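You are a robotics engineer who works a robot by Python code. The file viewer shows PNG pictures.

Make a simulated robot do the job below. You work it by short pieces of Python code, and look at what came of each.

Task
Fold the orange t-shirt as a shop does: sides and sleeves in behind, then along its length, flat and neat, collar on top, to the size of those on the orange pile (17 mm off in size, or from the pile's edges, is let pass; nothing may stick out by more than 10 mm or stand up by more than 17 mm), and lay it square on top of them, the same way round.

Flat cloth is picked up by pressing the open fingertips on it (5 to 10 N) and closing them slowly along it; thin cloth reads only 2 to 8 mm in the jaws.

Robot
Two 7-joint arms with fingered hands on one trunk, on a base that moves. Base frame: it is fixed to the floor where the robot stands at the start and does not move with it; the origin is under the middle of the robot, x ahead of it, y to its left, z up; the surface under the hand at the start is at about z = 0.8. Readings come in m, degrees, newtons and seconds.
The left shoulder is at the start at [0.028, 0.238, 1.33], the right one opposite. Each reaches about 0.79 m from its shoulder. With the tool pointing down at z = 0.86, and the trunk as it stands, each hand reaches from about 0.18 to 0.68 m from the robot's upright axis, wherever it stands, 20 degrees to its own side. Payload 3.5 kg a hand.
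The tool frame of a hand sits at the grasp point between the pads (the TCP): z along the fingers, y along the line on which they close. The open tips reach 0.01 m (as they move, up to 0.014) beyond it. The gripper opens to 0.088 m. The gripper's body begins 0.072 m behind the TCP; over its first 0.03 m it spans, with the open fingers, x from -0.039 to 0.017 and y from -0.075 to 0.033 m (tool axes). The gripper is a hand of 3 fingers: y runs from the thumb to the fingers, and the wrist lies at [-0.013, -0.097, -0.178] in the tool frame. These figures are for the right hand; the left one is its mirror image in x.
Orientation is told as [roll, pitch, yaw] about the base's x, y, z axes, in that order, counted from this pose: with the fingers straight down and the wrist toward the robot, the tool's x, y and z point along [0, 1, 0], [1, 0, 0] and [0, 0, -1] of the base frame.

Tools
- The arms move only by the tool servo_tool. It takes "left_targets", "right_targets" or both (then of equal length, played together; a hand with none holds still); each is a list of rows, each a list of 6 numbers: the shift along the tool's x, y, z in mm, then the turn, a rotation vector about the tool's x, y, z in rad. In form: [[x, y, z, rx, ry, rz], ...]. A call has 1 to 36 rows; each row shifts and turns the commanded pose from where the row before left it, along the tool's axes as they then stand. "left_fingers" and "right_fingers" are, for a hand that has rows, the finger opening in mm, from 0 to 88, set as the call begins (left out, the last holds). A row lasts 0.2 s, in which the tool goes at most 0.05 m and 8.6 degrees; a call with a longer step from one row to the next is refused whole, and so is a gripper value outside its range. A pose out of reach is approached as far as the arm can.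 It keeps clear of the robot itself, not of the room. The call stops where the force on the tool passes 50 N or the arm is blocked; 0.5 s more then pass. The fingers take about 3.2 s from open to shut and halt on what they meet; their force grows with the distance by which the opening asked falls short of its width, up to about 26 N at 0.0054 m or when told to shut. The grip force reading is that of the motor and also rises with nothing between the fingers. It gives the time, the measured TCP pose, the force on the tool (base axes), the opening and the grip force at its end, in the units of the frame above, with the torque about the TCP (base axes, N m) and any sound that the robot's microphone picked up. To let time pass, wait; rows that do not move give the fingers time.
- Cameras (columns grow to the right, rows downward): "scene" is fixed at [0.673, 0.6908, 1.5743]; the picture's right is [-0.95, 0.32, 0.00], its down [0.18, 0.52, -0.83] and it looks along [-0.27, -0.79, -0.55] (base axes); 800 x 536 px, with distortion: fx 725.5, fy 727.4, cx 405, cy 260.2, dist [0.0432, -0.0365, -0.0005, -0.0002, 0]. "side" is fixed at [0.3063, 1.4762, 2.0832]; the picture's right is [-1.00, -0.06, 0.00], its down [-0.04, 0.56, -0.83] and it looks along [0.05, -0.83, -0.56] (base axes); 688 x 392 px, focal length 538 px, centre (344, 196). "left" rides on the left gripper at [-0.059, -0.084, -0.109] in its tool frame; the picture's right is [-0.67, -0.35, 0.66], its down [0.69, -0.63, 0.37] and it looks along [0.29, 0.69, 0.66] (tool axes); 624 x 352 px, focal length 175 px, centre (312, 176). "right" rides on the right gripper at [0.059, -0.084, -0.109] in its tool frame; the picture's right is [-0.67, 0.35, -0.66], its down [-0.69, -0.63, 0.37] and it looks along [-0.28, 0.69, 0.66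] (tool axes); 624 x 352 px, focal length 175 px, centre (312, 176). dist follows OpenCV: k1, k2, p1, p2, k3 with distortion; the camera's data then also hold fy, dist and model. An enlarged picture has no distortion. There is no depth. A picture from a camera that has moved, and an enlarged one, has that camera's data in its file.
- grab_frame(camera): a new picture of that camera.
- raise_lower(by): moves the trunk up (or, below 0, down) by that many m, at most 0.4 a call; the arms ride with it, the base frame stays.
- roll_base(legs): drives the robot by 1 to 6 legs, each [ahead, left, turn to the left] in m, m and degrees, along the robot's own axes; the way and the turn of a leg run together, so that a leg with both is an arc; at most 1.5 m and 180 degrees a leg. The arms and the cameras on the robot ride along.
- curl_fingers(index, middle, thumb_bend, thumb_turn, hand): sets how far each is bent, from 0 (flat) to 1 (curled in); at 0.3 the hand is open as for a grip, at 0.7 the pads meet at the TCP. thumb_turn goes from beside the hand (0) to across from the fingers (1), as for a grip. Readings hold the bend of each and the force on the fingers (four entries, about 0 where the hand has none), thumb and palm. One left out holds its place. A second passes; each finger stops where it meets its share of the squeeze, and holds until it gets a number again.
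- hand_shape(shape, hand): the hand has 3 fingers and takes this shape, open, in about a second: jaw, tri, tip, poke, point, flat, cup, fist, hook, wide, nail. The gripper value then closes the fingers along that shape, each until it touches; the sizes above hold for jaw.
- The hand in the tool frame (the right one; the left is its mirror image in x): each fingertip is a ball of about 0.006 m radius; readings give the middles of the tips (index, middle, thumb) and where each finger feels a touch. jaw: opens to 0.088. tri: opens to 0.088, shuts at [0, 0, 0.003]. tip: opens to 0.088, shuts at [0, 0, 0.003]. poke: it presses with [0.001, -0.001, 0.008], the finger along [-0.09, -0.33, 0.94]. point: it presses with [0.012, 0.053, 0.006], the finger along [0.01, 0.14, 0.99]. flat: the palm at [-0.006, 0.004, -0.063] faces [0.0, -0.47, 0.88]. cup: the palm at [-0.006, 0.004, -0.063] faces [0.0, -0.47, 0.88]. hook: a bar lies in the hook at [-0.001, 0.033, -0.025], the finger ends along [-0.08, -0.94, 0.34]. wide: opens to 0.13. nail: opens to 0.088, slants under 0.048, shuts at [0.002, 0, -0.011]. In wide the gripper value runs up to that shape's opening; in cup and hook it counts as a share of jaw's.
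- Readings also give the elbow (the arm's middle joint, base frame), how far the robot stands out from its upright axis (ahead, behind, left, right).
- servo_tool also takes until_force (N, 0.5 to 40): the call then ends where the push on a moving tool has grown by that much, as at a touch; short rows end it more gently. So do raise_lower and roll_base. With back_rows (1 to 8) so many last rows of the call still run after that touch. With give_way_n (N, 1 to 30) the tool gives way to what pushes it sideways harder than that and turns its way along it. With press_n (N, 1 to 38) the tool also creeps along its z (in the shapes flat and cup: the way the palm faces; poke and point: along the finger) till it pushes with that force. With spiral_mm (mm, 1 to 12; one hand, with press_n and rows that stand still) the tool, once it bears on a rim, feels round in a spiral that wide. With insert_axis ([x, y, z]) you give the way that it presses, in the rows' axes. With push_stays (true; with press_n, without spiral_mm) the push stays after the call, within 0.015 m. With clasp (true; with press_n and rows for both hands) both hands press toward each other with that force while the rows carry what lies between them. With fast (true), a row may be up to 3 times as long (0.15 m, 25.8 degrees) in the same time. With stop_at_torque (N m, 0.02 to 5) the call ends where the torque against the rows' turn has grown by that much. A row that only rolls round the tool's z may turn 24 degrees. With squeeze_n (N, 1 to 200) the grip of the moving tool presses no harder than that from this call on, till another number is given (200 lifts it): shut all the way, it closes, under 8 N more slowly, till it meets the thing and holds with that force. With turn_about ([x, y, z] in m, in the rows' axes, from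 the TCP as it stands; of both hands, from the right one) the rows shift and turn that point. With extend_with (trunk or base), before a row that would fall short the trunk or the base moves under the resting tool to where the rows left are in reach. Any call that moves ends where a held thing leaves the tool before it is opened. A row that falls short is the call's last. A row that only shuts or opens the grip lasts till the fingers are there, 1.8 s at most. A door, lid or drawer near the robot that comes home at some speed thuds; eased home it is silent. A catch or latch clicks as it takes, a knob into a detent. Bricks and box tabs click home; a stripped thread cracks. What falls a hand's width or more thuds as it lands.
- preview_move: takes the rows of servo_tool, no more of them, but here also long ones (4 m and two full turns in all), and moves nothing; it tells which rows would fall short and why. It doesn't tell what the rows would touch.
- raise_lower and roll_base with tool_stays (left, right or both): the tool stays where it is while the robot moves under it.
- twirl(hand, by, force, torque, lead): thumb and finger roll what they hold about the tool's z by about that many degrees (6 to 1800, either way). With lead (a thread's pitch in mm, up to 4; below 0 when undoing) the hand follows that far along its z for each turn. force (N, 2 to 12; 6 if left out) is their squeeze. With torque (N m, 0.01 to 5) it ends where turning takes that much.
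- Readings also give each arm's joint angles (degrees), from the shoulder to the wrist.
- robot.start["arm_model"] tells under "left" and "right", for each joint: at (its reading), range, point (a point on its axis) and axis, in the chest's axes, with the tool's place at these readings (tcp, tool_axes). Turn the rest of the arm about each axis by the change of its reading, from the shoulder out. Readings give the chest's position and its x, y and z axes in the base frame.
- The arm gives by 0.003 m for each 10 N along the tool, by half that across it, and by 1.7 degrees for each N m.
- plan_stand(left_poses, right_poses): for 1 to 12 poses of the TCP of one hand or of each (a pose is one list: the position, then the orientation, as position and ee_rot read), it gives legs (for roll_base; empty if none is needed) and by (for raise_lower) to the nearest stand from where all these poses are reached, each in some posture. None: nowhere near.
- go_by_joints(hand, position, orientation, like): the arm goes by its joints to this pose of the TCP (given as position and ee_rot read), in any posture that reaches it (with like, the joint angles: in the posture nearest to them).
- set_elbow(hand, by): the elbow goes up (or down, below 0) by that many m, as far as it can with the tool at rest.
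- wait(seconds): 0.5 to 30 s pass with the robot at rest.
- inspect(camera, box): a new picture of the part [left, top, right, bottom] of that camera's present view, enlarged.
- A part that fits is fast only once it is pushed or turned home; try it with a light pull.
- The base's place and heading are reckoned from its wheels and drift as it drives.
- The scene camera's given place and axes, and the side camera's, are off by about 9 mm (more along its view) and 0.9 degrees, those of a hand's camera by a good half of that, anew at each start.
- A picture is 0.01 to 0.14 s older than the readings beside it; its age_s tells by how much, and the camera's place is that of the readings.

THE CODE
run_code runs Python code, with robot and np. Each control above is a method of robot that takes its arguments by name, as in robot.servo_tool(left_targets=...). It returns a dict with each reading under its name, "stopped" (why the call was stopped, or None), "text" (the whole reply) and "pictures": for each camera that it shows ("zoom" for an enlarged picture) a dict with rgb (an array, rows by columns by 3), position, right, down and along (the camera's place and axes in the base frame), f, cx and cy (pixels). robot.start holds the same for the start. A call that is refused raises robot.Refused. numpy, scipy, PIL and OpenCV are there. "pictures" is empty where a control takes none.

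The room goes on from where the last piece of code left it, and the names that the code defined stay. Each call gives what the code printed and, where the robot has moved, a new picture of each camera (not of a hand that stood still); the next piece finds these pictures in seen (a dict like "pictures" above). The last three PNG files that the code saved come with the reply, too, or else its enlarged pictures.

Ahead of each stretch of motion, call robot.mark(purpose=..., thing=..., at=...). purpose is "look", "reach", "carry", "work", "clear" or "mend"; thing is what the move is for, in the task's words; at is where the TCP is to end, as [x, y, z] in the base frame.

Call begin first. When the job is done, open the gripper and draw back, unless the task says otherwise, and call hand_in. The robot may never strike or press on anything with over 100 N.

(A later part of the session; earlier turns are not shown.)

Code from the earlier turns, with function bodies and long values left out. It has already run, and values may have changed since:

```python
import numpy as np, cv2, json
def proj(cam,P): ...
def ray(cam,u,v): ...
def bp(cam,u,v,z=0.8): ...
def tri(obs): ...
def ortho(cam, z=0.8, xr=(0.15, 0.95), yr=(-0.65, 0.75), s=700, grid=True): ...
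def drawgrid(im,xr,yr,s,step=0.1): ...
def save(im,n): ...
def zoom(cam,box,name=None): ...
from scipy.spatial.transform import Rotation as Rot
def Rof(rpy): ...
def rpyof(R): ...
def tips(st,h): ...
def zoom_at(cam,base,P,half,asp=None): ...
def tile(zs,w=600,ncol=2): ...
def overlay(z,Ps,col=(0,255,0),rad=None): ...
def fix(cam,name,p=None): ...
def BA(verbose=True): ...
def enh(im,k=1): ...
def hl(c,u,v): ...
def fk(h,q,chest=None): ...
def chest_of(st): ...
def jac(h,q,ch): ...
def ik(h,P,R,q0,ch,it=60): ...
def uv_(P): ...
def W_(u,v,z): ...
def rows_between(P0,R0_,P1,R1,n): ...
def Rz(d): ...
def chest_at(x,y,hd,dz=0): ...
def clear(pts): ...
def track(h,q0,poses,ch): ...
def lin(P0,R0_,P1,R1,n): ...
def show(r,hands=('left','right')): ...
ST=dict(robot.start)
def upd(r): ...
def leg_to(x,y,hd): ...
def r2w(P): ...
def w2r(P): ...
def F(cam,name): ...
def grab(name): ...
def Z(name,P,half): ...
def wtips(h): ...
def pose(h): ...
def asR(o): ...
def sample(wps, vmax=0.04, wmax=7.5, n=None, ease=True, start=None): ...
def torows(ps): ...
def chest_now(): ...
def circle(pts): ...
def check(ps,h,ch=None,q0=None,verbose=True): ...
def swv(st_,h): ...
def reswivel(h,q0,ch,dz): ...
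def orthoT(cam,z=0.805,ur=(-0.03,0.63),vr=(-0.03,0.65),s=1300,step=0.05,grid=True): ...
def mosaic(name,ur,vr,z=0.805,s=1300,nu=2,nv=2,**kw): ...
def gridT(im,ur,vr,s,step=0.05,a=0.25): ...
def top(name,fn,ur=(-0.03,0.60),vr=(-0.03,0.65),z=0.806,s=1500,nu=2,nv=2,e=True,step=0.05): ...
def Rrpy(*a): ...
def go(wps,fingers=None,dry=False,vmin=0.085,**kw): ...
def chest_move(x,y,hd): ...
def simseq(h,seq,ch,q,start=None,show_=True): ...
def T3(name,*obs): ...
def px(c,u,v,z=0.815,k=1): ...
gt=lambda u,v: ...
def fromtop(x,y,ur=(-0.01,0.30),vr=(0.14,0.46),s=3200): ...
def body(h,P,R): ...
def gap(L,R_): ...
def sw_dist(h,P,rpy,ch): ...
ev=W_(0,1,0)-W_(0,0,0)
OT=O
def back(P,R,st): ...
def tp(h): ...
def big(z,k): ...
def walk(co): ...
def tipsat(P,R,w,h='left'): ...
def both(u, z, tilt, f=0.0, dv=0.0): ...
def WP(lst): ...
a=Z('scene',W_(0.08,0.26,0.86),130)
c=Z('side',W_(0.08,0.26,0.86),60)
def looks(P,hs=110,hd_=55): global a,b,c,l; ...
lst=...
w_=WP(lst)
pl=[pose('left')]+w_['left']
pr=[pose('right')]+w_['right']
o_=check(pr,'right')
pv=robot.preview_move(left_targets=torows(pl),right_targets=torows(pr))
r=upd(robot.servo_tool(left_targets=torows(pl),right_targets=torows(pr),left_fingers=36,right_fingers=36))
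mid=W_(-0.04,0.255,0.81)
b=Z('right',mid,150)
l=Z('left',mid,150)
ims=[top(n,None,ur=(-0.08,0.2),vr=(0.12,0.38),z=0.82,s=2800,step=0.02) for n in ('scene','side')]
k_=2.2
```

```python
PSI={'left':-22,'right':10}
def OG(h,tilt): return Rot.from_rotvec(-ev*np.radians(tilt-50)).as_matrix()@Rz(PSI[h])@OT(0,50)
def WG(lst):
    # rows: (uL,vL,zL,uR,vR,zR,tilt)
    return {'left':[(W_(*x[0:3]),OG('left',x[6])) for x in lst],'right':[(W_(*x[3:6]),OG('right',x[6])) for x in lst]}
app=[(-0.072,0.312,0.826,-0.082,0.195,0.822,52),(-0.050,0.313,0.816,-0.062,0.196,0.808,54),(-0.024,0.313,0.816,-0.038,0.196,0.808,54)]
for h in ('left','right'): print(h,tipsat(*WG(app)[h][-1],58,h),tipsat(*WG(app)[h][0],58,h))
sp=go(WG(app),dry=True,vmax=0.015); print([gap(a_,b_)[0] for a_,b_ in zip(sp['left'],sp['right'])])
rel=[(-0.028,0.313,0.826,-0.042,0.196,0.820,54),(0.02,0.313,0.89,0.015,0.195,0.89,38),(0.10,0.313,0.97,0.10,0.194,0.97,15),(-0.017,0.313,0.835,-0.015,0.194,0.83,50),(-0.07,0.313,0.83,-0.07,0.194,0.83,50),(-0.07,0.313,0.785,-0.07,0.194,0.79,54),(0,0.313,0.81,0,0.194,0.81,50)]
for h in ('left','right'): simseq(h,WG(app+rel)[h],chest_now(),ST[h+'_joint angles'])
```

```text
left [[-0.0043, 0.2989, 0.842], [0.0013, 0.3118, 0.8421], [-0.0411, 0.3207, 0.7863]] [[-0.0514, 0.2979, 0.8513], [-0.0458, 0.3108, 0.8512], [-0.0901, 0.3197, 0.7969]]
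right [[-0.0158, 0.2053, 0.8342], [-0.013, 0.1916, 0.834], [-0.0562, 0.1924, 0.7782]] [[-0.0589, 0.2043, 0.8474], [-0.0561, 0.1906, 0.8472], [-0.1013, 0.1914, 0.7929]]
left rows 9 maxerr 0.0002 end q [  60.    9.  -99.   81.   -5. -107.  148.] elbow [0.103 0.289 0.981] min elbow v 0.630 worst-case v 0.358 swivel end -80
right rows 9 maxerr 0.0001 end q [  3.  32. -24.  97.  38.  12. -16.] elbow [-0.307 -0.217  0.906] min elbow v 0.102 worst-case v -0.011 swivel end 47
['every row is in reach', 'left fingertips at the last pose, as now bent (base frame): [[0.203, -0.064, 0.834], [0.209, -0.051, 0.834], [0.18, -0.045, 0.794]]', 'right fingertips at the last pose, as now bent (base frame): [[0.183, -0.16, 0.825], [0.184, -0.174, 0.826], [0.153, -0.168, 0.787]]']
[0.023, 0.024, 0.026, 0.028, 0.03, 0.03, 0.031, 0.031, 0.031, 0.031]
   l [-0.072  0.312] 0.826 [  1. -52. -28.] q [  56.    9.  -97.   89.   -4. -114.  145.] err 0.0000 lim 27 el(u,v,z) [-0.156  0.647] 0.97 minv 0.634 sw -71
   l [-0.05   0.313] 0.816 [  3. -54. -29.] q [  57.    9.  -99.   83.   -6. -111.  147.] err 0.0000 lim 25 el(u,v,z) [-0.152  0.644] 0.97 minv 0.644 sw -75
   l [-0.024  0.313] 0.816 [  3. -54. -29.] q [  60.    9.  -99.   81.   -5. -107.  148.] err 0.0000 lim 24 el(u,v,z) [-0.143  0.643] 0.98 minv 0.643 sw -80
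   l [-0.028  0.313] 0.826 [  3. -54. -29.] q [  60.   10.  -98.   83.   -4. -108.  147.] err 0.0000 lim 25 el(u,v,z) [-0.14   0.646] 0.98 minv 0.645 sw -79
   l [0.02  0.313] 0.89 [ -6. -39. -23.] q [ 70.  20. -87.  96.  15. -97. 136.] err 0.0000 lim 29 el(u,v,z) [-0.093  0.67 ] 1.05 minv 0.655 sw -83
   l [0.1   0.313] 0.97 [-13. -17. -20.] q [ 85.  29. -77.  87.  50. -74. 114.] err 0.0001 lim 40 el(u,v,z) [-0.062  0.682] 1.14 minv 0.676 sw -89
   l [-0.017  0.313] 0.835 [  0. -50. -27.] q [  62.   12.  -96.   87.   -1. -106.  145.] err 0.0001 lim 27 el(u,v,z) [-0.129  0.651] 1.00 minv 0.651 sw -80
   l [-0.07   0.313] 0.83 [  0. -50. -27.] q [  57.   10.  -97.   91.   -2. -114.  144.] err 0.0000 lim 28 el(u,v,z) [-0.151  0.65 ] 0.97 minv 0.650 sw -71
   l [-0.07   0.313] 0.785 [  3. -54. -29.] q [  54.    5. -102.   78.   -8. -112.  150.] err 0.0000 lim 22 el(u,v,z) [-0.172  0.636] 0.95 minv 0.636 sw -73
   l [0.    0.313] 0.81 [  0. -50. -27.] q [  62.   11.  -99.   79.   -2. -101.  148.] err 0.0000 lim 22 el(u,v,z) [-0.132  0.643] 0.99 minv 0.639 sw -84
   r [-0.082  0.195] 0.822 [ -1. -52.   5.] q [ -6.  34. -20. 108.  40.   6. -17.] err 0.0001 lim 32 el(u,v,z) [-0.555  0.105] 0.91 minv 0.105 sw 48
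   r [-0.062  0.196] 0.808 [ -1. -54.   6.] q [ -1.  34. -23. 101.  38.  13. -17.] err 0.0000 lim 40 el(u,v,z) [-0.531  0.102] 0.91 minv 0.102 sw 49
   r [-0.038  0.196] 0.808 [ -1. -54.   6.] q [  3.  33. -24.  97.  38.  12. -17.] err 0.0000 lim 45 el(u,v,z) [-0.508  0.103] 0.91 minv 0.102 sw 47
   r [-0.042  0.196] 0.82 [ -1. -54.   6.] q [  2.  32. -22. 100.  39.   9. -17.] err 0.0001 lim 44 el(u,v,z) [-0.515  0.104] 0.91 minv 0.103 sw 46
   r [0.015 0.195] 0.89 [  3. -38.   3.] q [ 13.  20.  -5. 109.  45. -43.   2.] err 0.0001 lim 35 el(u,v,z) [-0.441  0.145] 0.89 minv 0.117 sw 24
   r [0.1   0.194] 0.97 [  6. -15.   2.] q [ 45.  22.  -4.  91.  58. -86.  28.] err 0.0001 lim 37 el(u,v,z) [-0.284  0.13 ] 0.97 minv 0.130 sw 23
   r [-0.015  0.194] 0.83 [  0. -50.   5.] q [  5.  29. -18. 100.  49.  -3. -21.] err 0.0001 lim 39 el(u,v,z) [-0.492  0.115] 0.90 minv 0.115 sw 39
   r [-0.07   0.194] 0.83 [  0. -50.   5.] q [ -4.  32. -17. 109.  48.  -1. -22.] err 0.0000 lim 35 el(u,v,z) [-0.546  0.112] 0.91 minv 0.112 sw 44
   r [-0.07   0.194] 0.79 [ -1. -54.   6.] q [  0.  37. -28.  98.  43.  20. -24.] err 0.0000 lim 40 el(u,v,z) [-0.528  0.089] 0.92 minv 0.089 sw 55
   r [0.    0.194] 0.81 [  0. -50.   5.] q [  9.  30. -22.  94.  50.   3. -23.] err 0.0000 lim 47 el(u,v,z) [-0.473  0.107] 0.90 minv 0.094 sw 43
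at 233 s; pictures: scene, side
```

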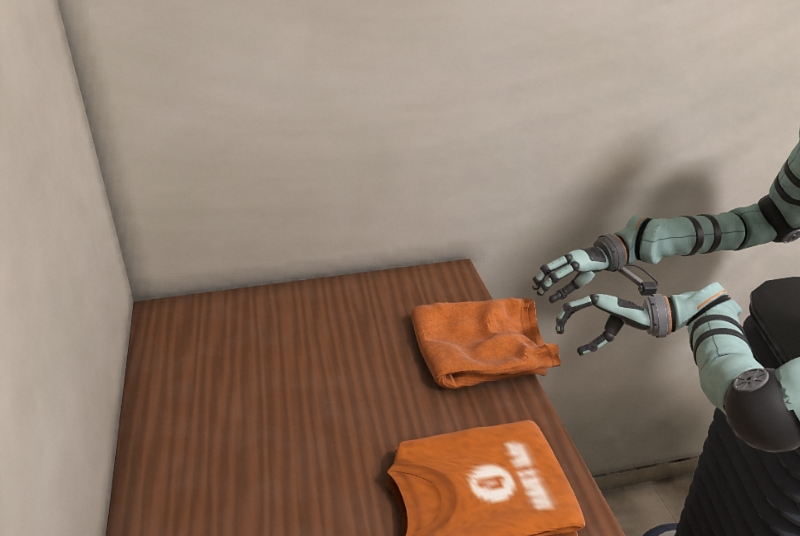

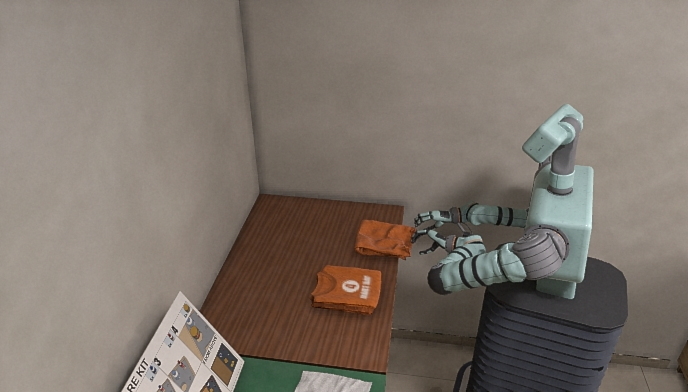

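```python
for dz in (-0.012,-0.02):
    q=reswivel('right',ST['right_joint angles'],chest_now(),dz); print(dz,q.round(),uv_(fk('right',q,chest_now())[2][3]),circle(fk('right',q,chest_now())[2])[4])
    simseq('right',WG(app+rel)['right'],chest_now(),q)
```

```text
-0.012 [ -7.  21.  -8. 116.  50. -21. -31.] [-0.552  0.16 ] 28.36840668130622
   r [-0.082  0.195] 0.822 [ -1. -52.   5.] q [ -4.  37. -23. 108.  59.  10. -35.] err 0.0000 lim 32 el(u,v,z) [-0.551  0.092] 0.92 minv 0.092 sw 52
   r [-0.062  0.196] 0.808 [ -1. -54.   6.] q [  1.  38. -29. 101.  55.  18. -33.] err 0.0000 lim 40 el(u,v,z) [-0.523  0.082] 0.92 minv 0.082 sw 55
   r [-0.038  0.196] 0.808 [ -1. -54.   6.] q [  5.  37. -29.  97.  55.  17. -33.] err 0.0000 lim 45 el(u,v,z) [-0.501  0.084] 0.92 minv 0.083 sw 54
   r [-0.042  0.196] 0.82 [ -1. -54.   6.] q [  3.  36. -26. 101.  57.  13. -34.] err 0.0002 lim 43 el(u,v,z) [-0.51   0.088] 0.92 minv 0.085 sw 51
   r [0.015 0.195] 0.89 [  3. -38.   3.] q [ 13.  10.   2. 109.  50. -50.  -9.] err 0.0001 lim 33 el(u,v,z) [-0.434  0.19 ] 0.88 minv 0.131 sw 12
   r [0.1   0.194] 0.97 [  6. -15.   2.] q [ 45.  13.   5.  91.  54. -92.  22.] err 0.0001 lim 33 el(u,v,z) [-0.276  0.169] 0.96 minv 0.169 sw 11
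   r [-0.015  0.194] 0.83 [  0. -50.   5.] q [  5.  26. -15. 100.  71.  -6. -44.] err 0.0002 lim 33 el(u,v,z) [-0.494  0.129] 0.89 minv 0.129 sw 35
   r [-0.07   0.194] 0.83 [  0. -50.   5.] q [ -4.  31. -16. 109.  72.  -2. -45.] err 0.0001 lim 35 el(u,v,z) [-0.547  0.117] 0.90 minv 0.117 sw 42
   r [-0.07   0.194] 0.79 [ -1. -54.   6.] q [  4.  43. -37.  98.  59.  28. -38.] err 0.0001 lim 40 el(u,v,z) [-0.512  0.061] 0.94 minv 0.061 sw 66
   r [0.    0.194] 0.81 [  0. -50.   5.] q [ 11.  34. -27.  94.  75.   8. -46.] err 0.0001 lim 47 el(u,v,z) [-0.468  0.091] 0.91 minv 0.066 sw 49
-0.02 [ -7.  15.  -4. 116.  58. -27. -41.] [-0.55   0.188] 21.2700167254831
   r [-0.082  0.195] 0.822 [ -1. -52.   5.] q [ -2.  42. -28. 108.  73.  17. -49.] err 0.0001 lim 32 el(u,v,z) [-0.541  0.068] 0.94 minv 0.068 sw 59
   r [-0.062  0.196] 0.808 [ -1. -54.   6.] q [  4.  43. -35. 101.  65.  24. -43.] err 0.0000 lim 39 el(u,v,z) [-0.512  0.062] 0.94 minv 0.062 sw 63
   r [-0.038  0.196] 0.808 [ -1. -54.   6.] q [  8.  41. -35.  98.  66.  23. -42.] err 0.0000 lim 45 el(u,v,z) [-0.491  0.065] 0.93 minv 0.063 sw 61
   r [-0.042  0.196] 0.82 [ -1. -54.   6.] q [  6.  41. -32. 101.  69.  19. -45.] err 0.0000 lim 43 el(u,v,z) [-0.5    0.067] 0.93 minv 0.066 sw 59
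   r [0.015 0.195] 0.89 [  3. -38.   3.] q [ 13.   7.   5. 109.  51. -53. -12.] err 0.0002 lim 30 el(u,v,z) [-0.431  0.205] 0.87 minv 0.155 sw 7
   r [0.1   0.194] 0.97 [  6. -15.   2.] q [ 46.  10.   8.  91.  53. -94.  20.] err 0.0001 lim 30 el(u,v,z) [-0.273  0.182] 0.96 minv 0.182 sw 7
   r [-0.015  0.194] 0.83 [  0. -50.   5.] q [  4.  21. -11. 100.  79. -12. -53.] err 0.0002 lim 30 el(u,v,z) [-0.495  0.149] 0.88 minv 0.149 sw 29
   r [-0.07   0.194] 0.83 [  0. -50.   5.] q [ -5.  26. -13. 109.  84.  -7. -58.] err 0.0002 lim 35 el(u,v,z) [-0.549  0.136] 0.90 minv 0.136 sw 37
   r [-0.07   0.194] 0.79 [ -1. -54.   6.] q [ -7.   7.   1.  97. 118. -30. -97.] err 0.0002 lim 30 el(u,v,z) [-0.537  0.225] 0.87 minv 0.190 sw 13
   r [0.    0.194] 0.81 [  0. -50.   5.] q [  6.  21. -12.  93. 101. -10. -76.] err 0.0001 lim 34 el(u,v,z) [-0.479  0.15 ] 0.88 minv 0.150 sw 29
at 233 s; pictures: none, as the robot has not moved
```

```python
def WG(lst):
    # rows: (uL,vL,zL,uR,vR,zR,tilt); the right hand is tilted 8 degrees less
    return {'left':[(W_(*x[0:3]),OG('left',x[6])) for x in lst],'right':[(W_(*x[3:6]),OG('right',x[6]-8)) for x in lst]}
def run2(wp,fingers=None,mingap=0.018,**kw):
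    sp=sample(wp,kw.get('vmax',0.04),kw.get('wmax',7.5),kw.get('n'),kw.get('ease',True))
    gs=min(gap(a_,b_)[0] for a_,b_ in zip(sp['left'],sp['right']))
    o_=check(sp['right'],'right'); check(sp['left'],'left')
    pv=robot.preview_move(left_targets=torows(sp['left']),right_targets=torows(sp['right']))
    print('gap',gs,pv['text'].split('\n')[0])
    assert pv['text'].startswith('every row') and gs>mingap
    return go(wp,fingers=fingers,**kw)
app=[(-0.072,0.311,0.830,-0.084,0.196,0.824,52),(-0.055,0.310,0.823,-0.068,0.197,0.812,52),(-0.019,0.310,0.824,-0.031,0.197,0.812,52)]
for h in ('left','right'): print(h,tipsat(*WG(app)[h][-1],70,h))
robot.mark(purpose='mend',thing='orange t-shirt (hem lies too far out)',at=list(W_(-0.031,0.197,0.812)))
r=run2(WG(app),fingers={'left':70,'right':70},vmax=0.008,wmax=4); print(tp('left'),tp('right'))
looks(W_(-0.01,0.26,0.82),80,40)
b=Z('right',W_(-0.04,0.24,0.81),200); l=Z('left',W_(-0.04,0.27,0.81),200); save(np.vstack([big(b,1.8),big(l,1.8)]),'o2.png')
```

```text
left [[0.005, 0.2945, 0.854], [0.0106, 0.3073, 0.8539], [-0.0405, 0.3192, 0.7902]]
right [[-0.0004, 0.207, 0.8381], [0.0024, 0.1932, 0.8375], [-0.0584, 0.1928, 0.7817]]
right rows 15 maxerr 0.0001 end q [  3.  27. -16. 103.  43. -12. -12.] elbow [-0.302 -0.196  0.895] min elbow v 0.123 worst-case v -0.012 swivel end 37
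left rows 15 maxerr 0.0002 end q [  61.   10.  -98.   83.   -3. -106.  146.] elbow [0.11  0.289 0.988] min elbow v 0.629 worst-case v 0.356 swivel end -80
gap 0.023 every row is in reach
t 236.0 stopped None base [-0.2434, 0.1685, -17.9] chest [-0.2388, 0.1689, 1.1719]
left [0.1951, -0.0545, 0.8243] [1.1, -51.6, -28.1] F [0.9, -2.5, -0.5] w 0.071 g 0.1 ff [0.0, 0.0, 0.0, 0.0, 0.0, 0.0] q [61.0, 10.8, -97.8, 83.8, -2.9, -105.9, 146.1] el [0.109, 0.291, 0.99] el_v 0.646
right [0.1724, -0.1668, 0.812] [1.7, -44.0, 3.7] F [0.1, 0.8, 0.7] w 0.0694 g 0.0 ff [0.1, 0.0, 0.0, 0.0, 0.0, 0.0] q [2.4, 26.8, -15.4, 103.4, 42.3, -12.0, -10.9] el [-0.307, -0.196, 0.895] el_v 0.124
   left joints allow a turn about the tool's z of : [110.0, -50.0]
   right joints allow a turn about the tool's z of : [30.0, -160.0]
   stops so far : 1
[[0.005, 0.2945, 0.854], [0.0104, 0.3071, 0.8547], [-0.04, 0.3197, 0.7891]] [[-0.0014, 0.2063, 0.8381], [0.0012, 0.1923, 0.8377], [-0.0596, 0.1912, 0.7814]]
at 239 s; pictures: scene, right, left, side, o1.png, o3.png, o2.png
```

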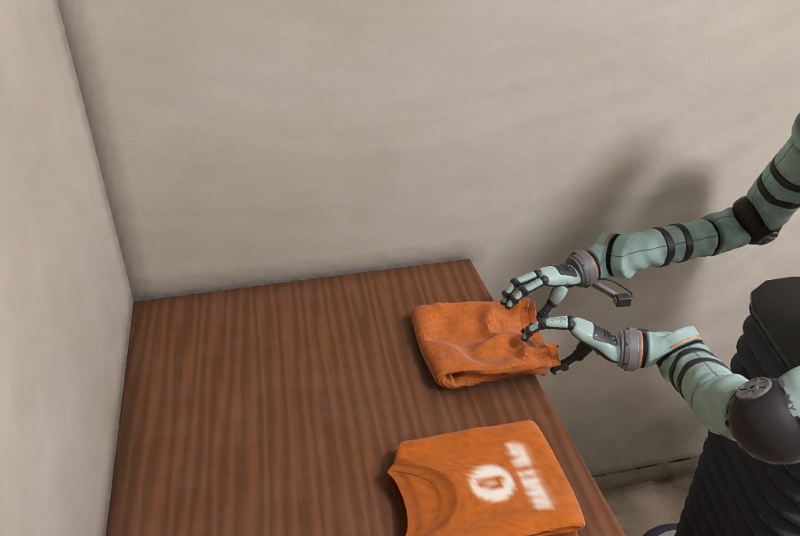

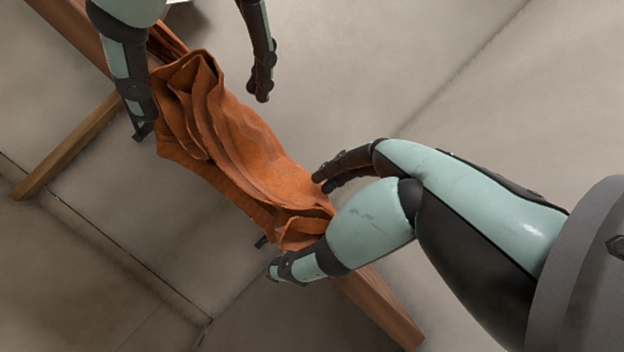

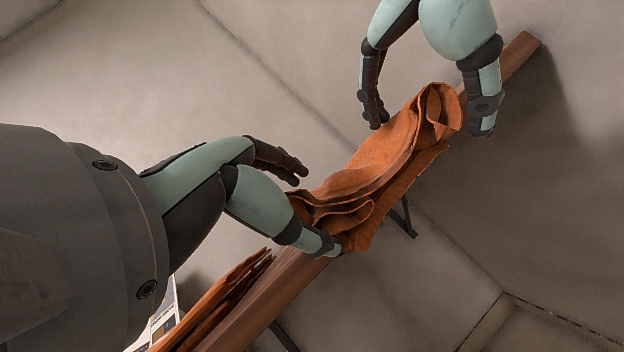

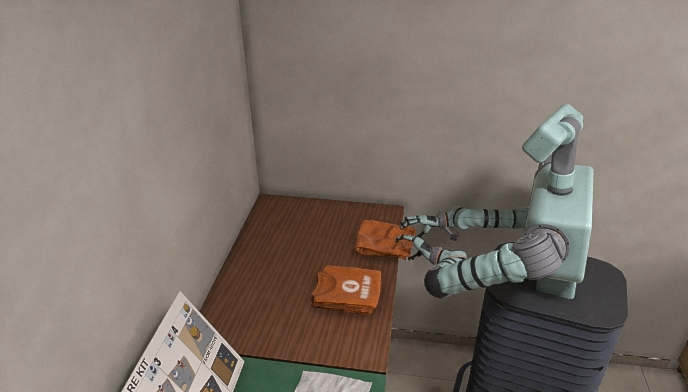

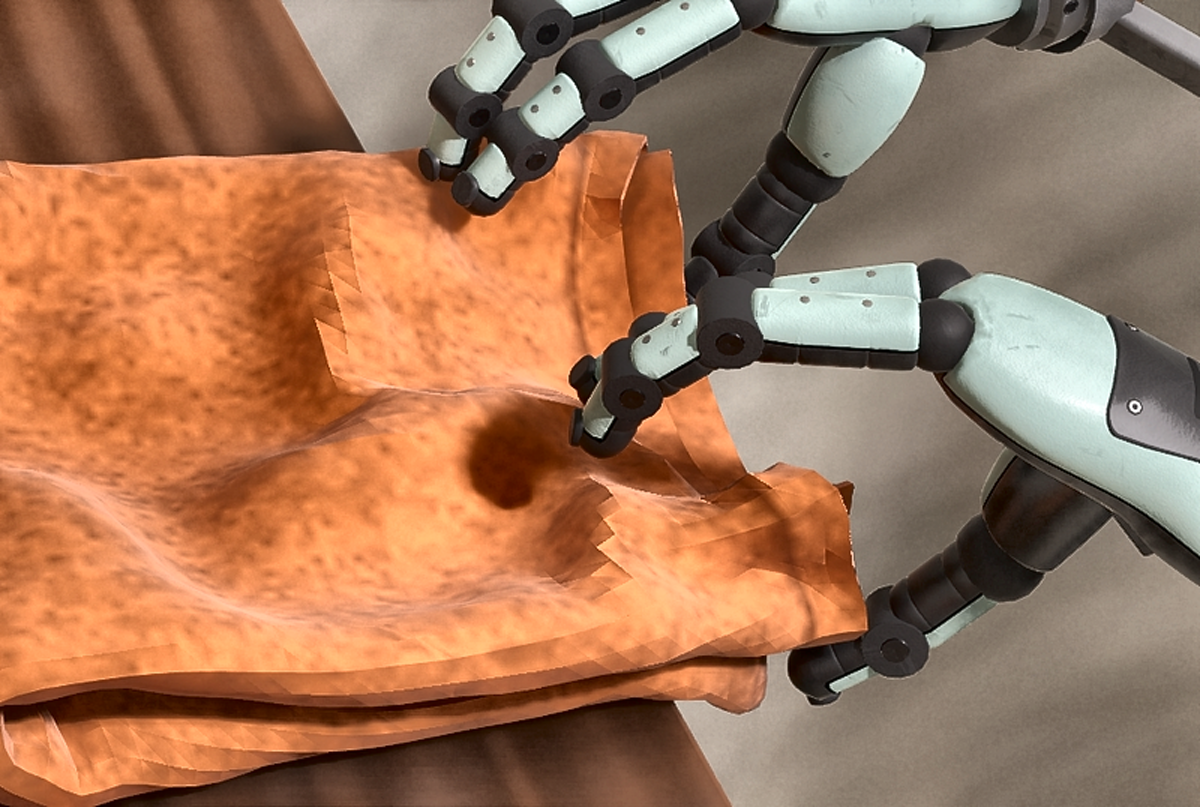

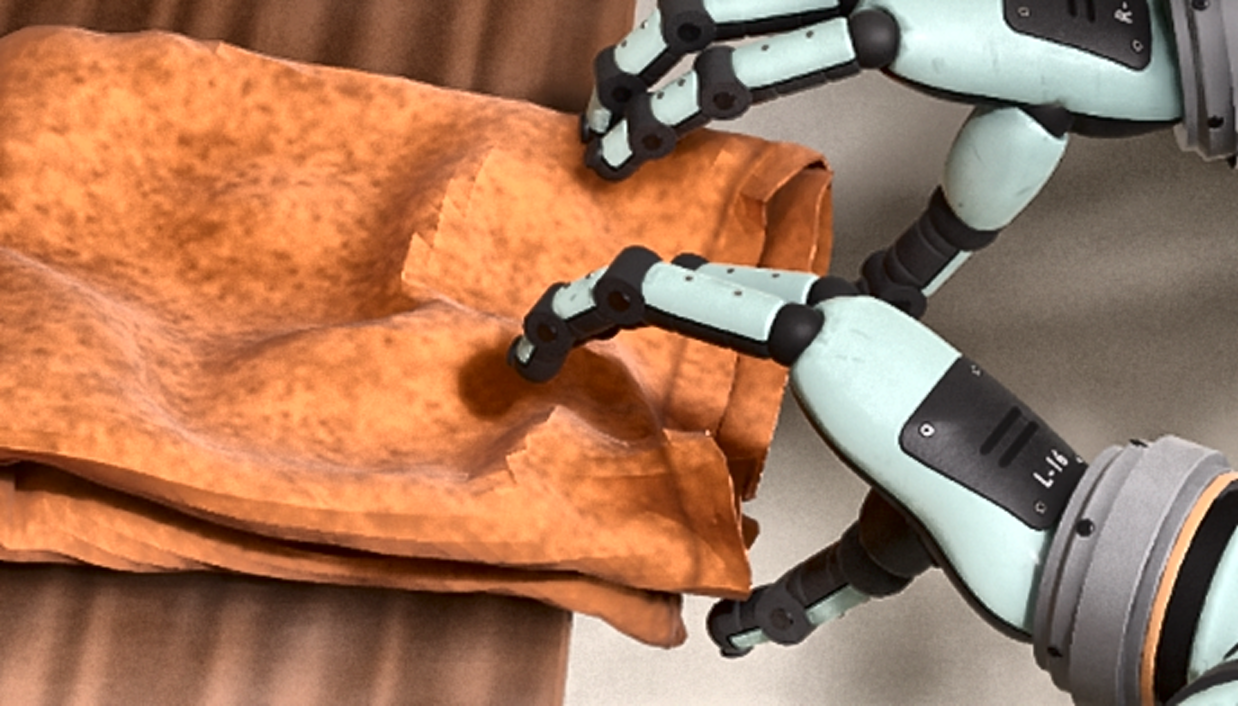

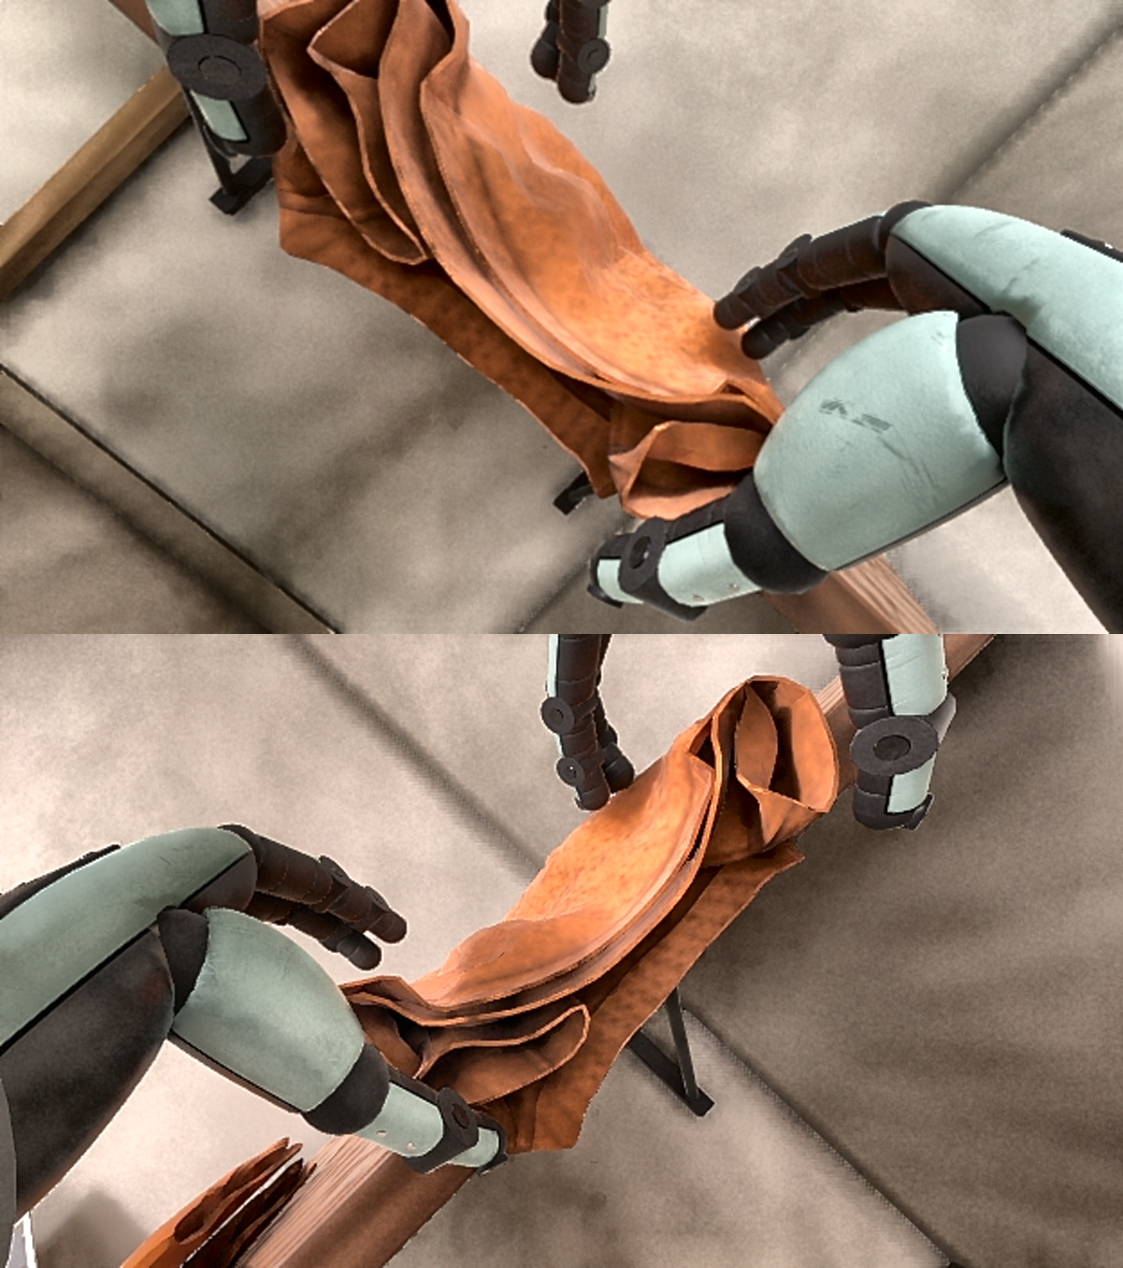

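```python
def rowsG(keys,ns):
    # keys: list of WG rows; ns: rows for each stretch; starts from the present pose
    out={}
    for h in ('left','right'):
        ps=[pose(h)]
        for (P,R),n_ in zip(WG(keys)[h],ns):
            Pa,Ra=ps[-1]; rv=Rot.from_matrix(Ra.T@R).as_rotvec()
            ps+=[(Pa+(P-Pa)*(i_+1)/n_,Ra@Rot.from_rotvec(rv*(i_+1)/n_).as_matrix()) for i_ in range(n_)]
        out[h]=ps
    return out
def runrows(ps,fingers=None,hold=0,mingap=0.018):
    gs=min(gap(a_,b_)[0] for a_,b_ in zip(ps['left'],ps['right'])); o_=check(ps['right'],'right',verbose=False)
    mv=min(uv_(x[2][3])[1] for x in o_)
    args={h+'_targets':torows(ps[h])+[[0]*6]*hold for h in ps}
    pv=robot.preview_move(**args); print('gap',gs,'elbow v %.3f'%mv,pv['text'].split('\n')[0])
    assert pv['text'].startswith('every row') and gs>mingap and mv>0.09
    for h,v_ in (fingers or {}).items(): args[h+'_fingers']=v_
    r=upd(robot.servo_tool(**args)); show(r); return r
ps=rowsG([(-0.019,0.309,0.828,-0.031,0.201,0.823,52),(-0.021,0.309,0.831,-0.039,0.200,0.826,52)],[5,8])
r=runrows(ps,{'left':0,'right':0},hold=2); print(tp('left'),tp('right'))
looks(W_(-0.01,0.26,0.82),80,40)
b=Z('right',W_(-0.04,0.24,0.82),200); l=Z('left',W_(-0.04,0.27,0.82),200); save(np.vstack([big(b,1.8),big(l,1.8)]),'o2.png')
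```

```text
gap 0.023 elbow v 0.126 every row is in reach
t 244.2 stopped None base [-0.2434, 0.1685, -17.9] chest [-0.2387, 0.169, 1.172]
left [0.1927, -0.0563, 0.8314] [1.3, -52.0, -27.8] F [2.7, -2.9, -0.2] w 0.0 g 25.8 ff [0.0, 0.0, 0.1, 0.0, 0.0, 0.1] q [60.8, 10.6, -96.8, 84.6, -2.8, -107.0, 145.1] el [0.108, 0.29, 0.989] el_v 0.644
right [0.1656, -0.1626, 0.8259] [1.7, -44.0, 3.7] F [1.5, 0.7, 0.3] w 0.0 g 25.9 ff [0.1, 0.0, 0.0, 0.0, 0.0, 0.0] q [0.7, 25.6, -13.5, 107.4, 41.7, -15.9, -9.5] el [-0.315, -0.188, 0.893] el_v 0.132
   left_mean force : [2.84, -2.85, -0.18]
   right_mean force : [1.49, 0.97, 0.34]
   left joints allow a turn about the tool's z of : [110.0, -50.0]
   right joints allow a turn about the tool's z of : [30.0, -160.0]
   stops so far : 1
[[-0.0203, 0.3023, 0.8303], [-0.0131, 0.3151, 0.8302], [-0.0238, 0.3106, 0.8224]] [[-0.0361, 0.2059, 0.8254], [-0.0343, 0.1903, 0.8221], [-0.0421, 0.2006, 0.8175]]
at 245 s; pictures: scene, right, left, side, o1.png, o3.png, o2.png
```

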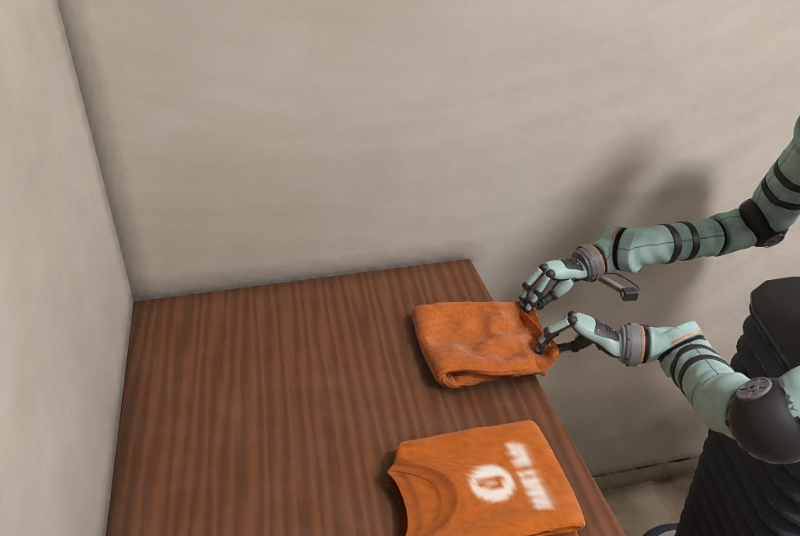

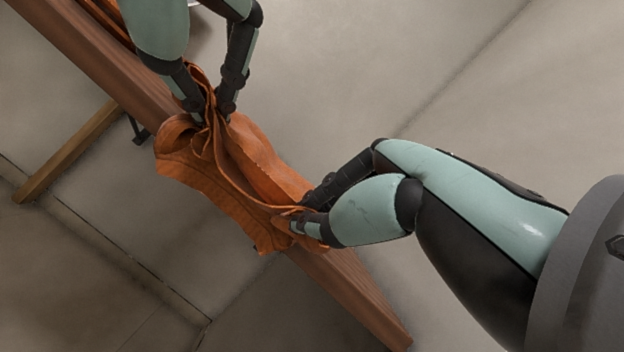

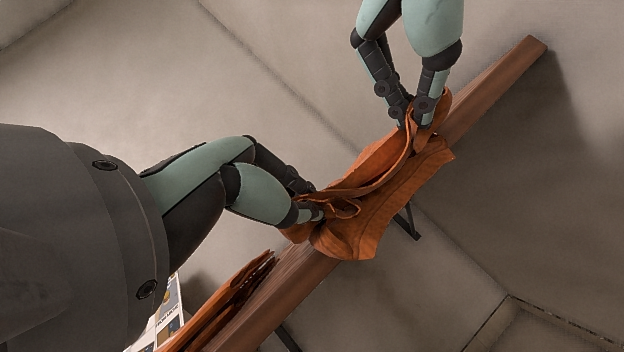

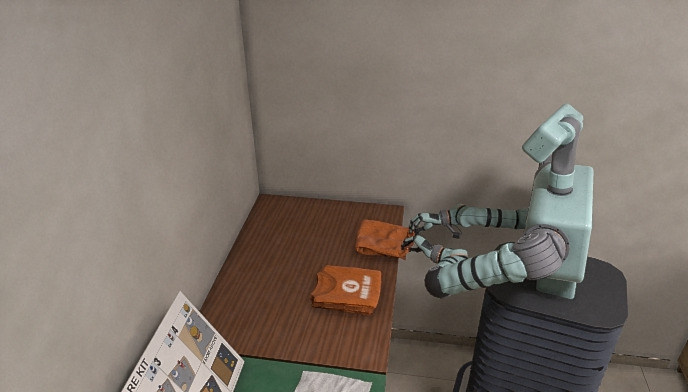

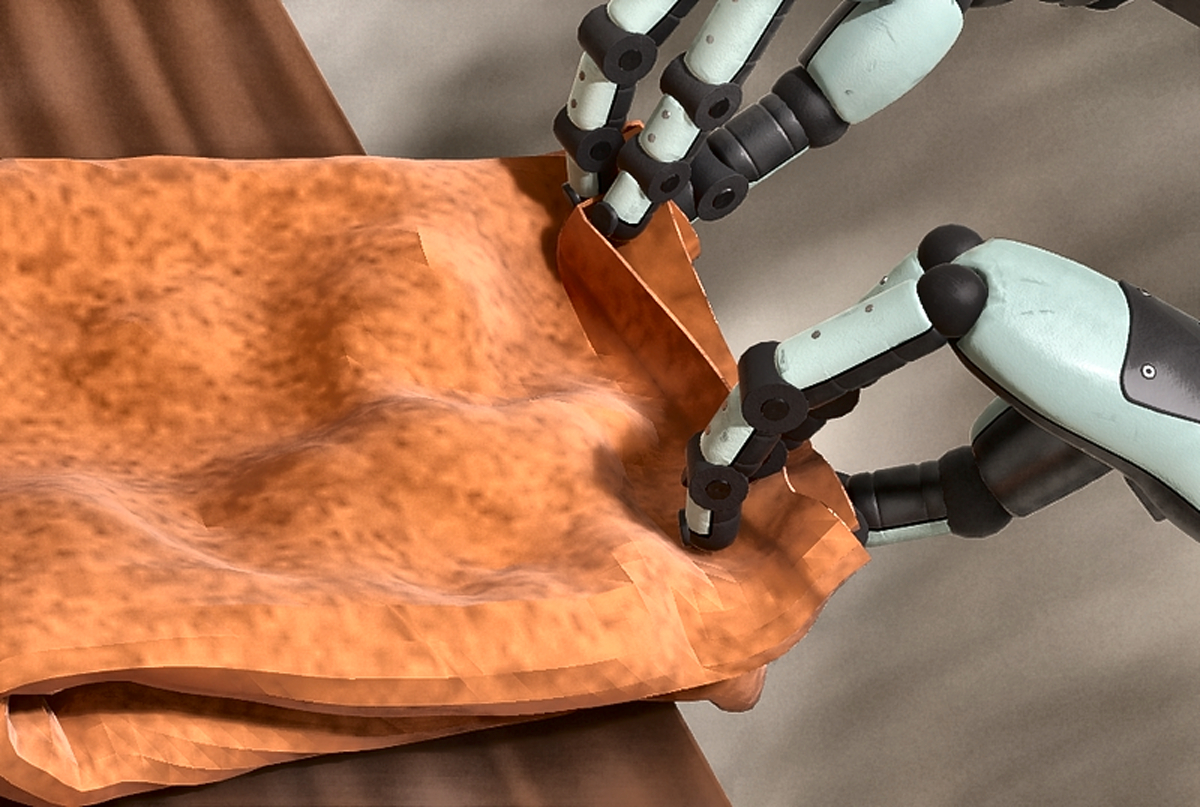

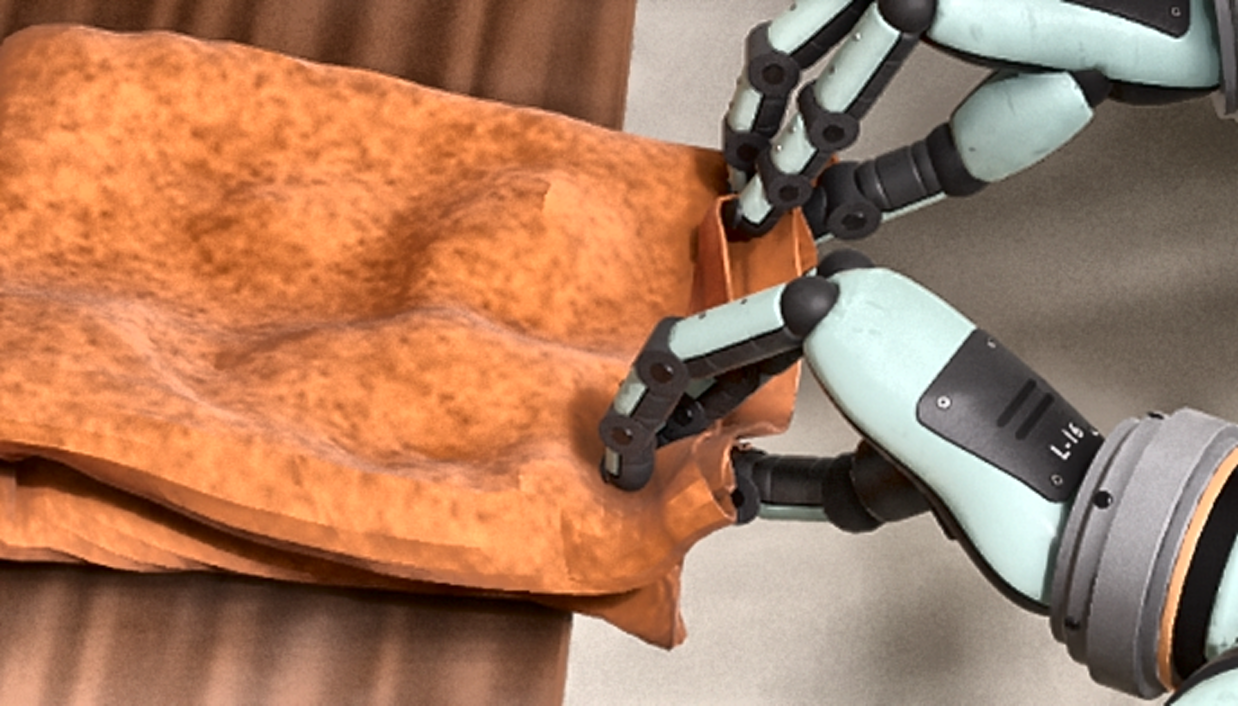

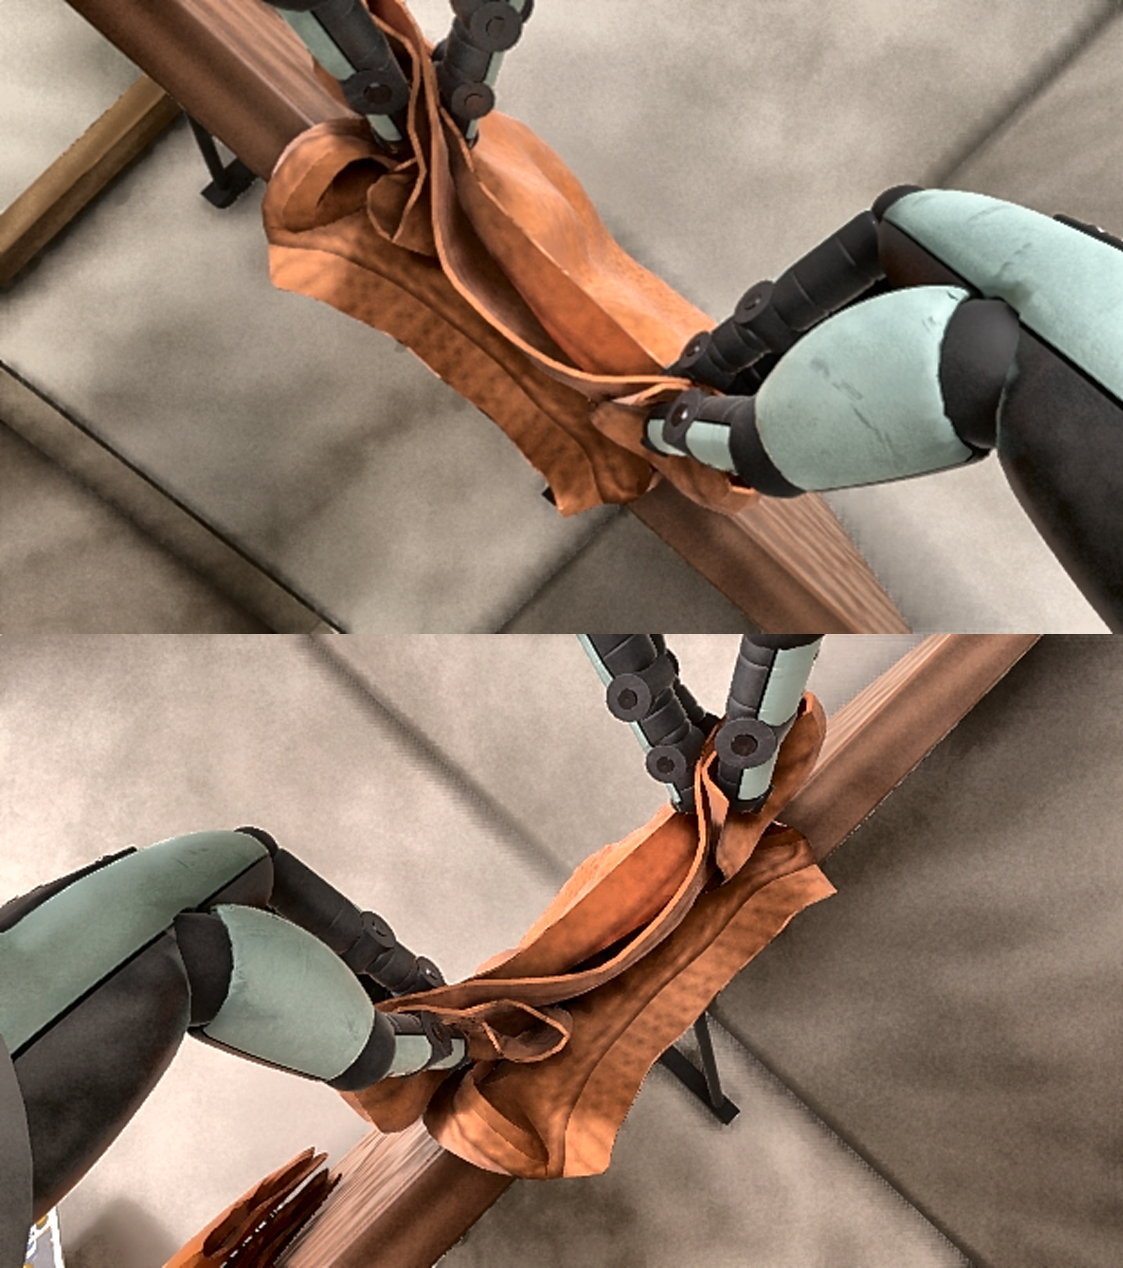

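```python
robot.mark(purpose='mend',thing='orange t-shirt (shift the length fold outward)',at=list(W_(0.105,0.193,0.965)))
r=run2(WG([(-0.012,0.310,0.86,-0.026,0.197,0.856,47),(0.025,0.311,0.915,0.017,0.194,0.913,36),(0.072,0.312,0.960,0.068,0.193,0.96,25),(0.108,0.312,0.962,0.108,0.193,0.962,20)]),vmax=0.02)
looks(W_(0.08,0.26,0.86),130,60)
top('scene','o2.png',ur=(-0.08,0.24),vr=(0.10,0.40),z=0.82,s=2400,step=0.02);
```

```text
right rows 13 maxerr 0.0000 end q [ 48.  24.  -8.  86.  60. -85.  29.] elbow [-0.074 -0.219  0.984] min elbow v 0.113 worst-case v -0.019 swivel end 27
left rows 13 maxerr 0.0000 end q [ 82.  27. -76.  86.  41. -74. 115.] elbow [0.184 0.319 1.125] min elbow v 0.647 worst-case v 0.374 swivel end -87
gap 0.024 every row is in reach
t 248.4 stopped None base [-0.2434, 0.1685, -17.9] chest [-0.2369, 0.1689, 1.1721]
left [0.3219, -0.0632, 0.9619] [-11.6, -21.7, -19.9] F [-0.6, -2.0, 2.4] w 0.0 g 26.7 ff [0.0, 0.0, 0.0, 0.1, 0.1, 0.1] q [82.2, 27.9, -76.1, 87.8, 41.2, -75.3, 115.4] el [0.182, 0.321, 1.125] el_v 0.682
right [0.3107, -0.1805, 0.9633] [6.0, -12.5, 1.9] F [-1.0, 0.3, 0.6] w 0.0 g 25.9 ff [0.0, 0.1, 0.0, 0.1, 0.1, 0.0] q [47.3, 23.3, -6.9, 87.9, 60.2, -87.0, 29.5] el [-0.078, -0.218, 0.981] el_v 0.122
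   left joints allow a turn about the tool's z of : [130.0, -80.0]
   right joints allow a turn about the tool's z of : [90.0, -80.0]
   stops so far : 1
at 249 s; pictures: scene, right, left, side, o1.png, o3.png, o2.png
```

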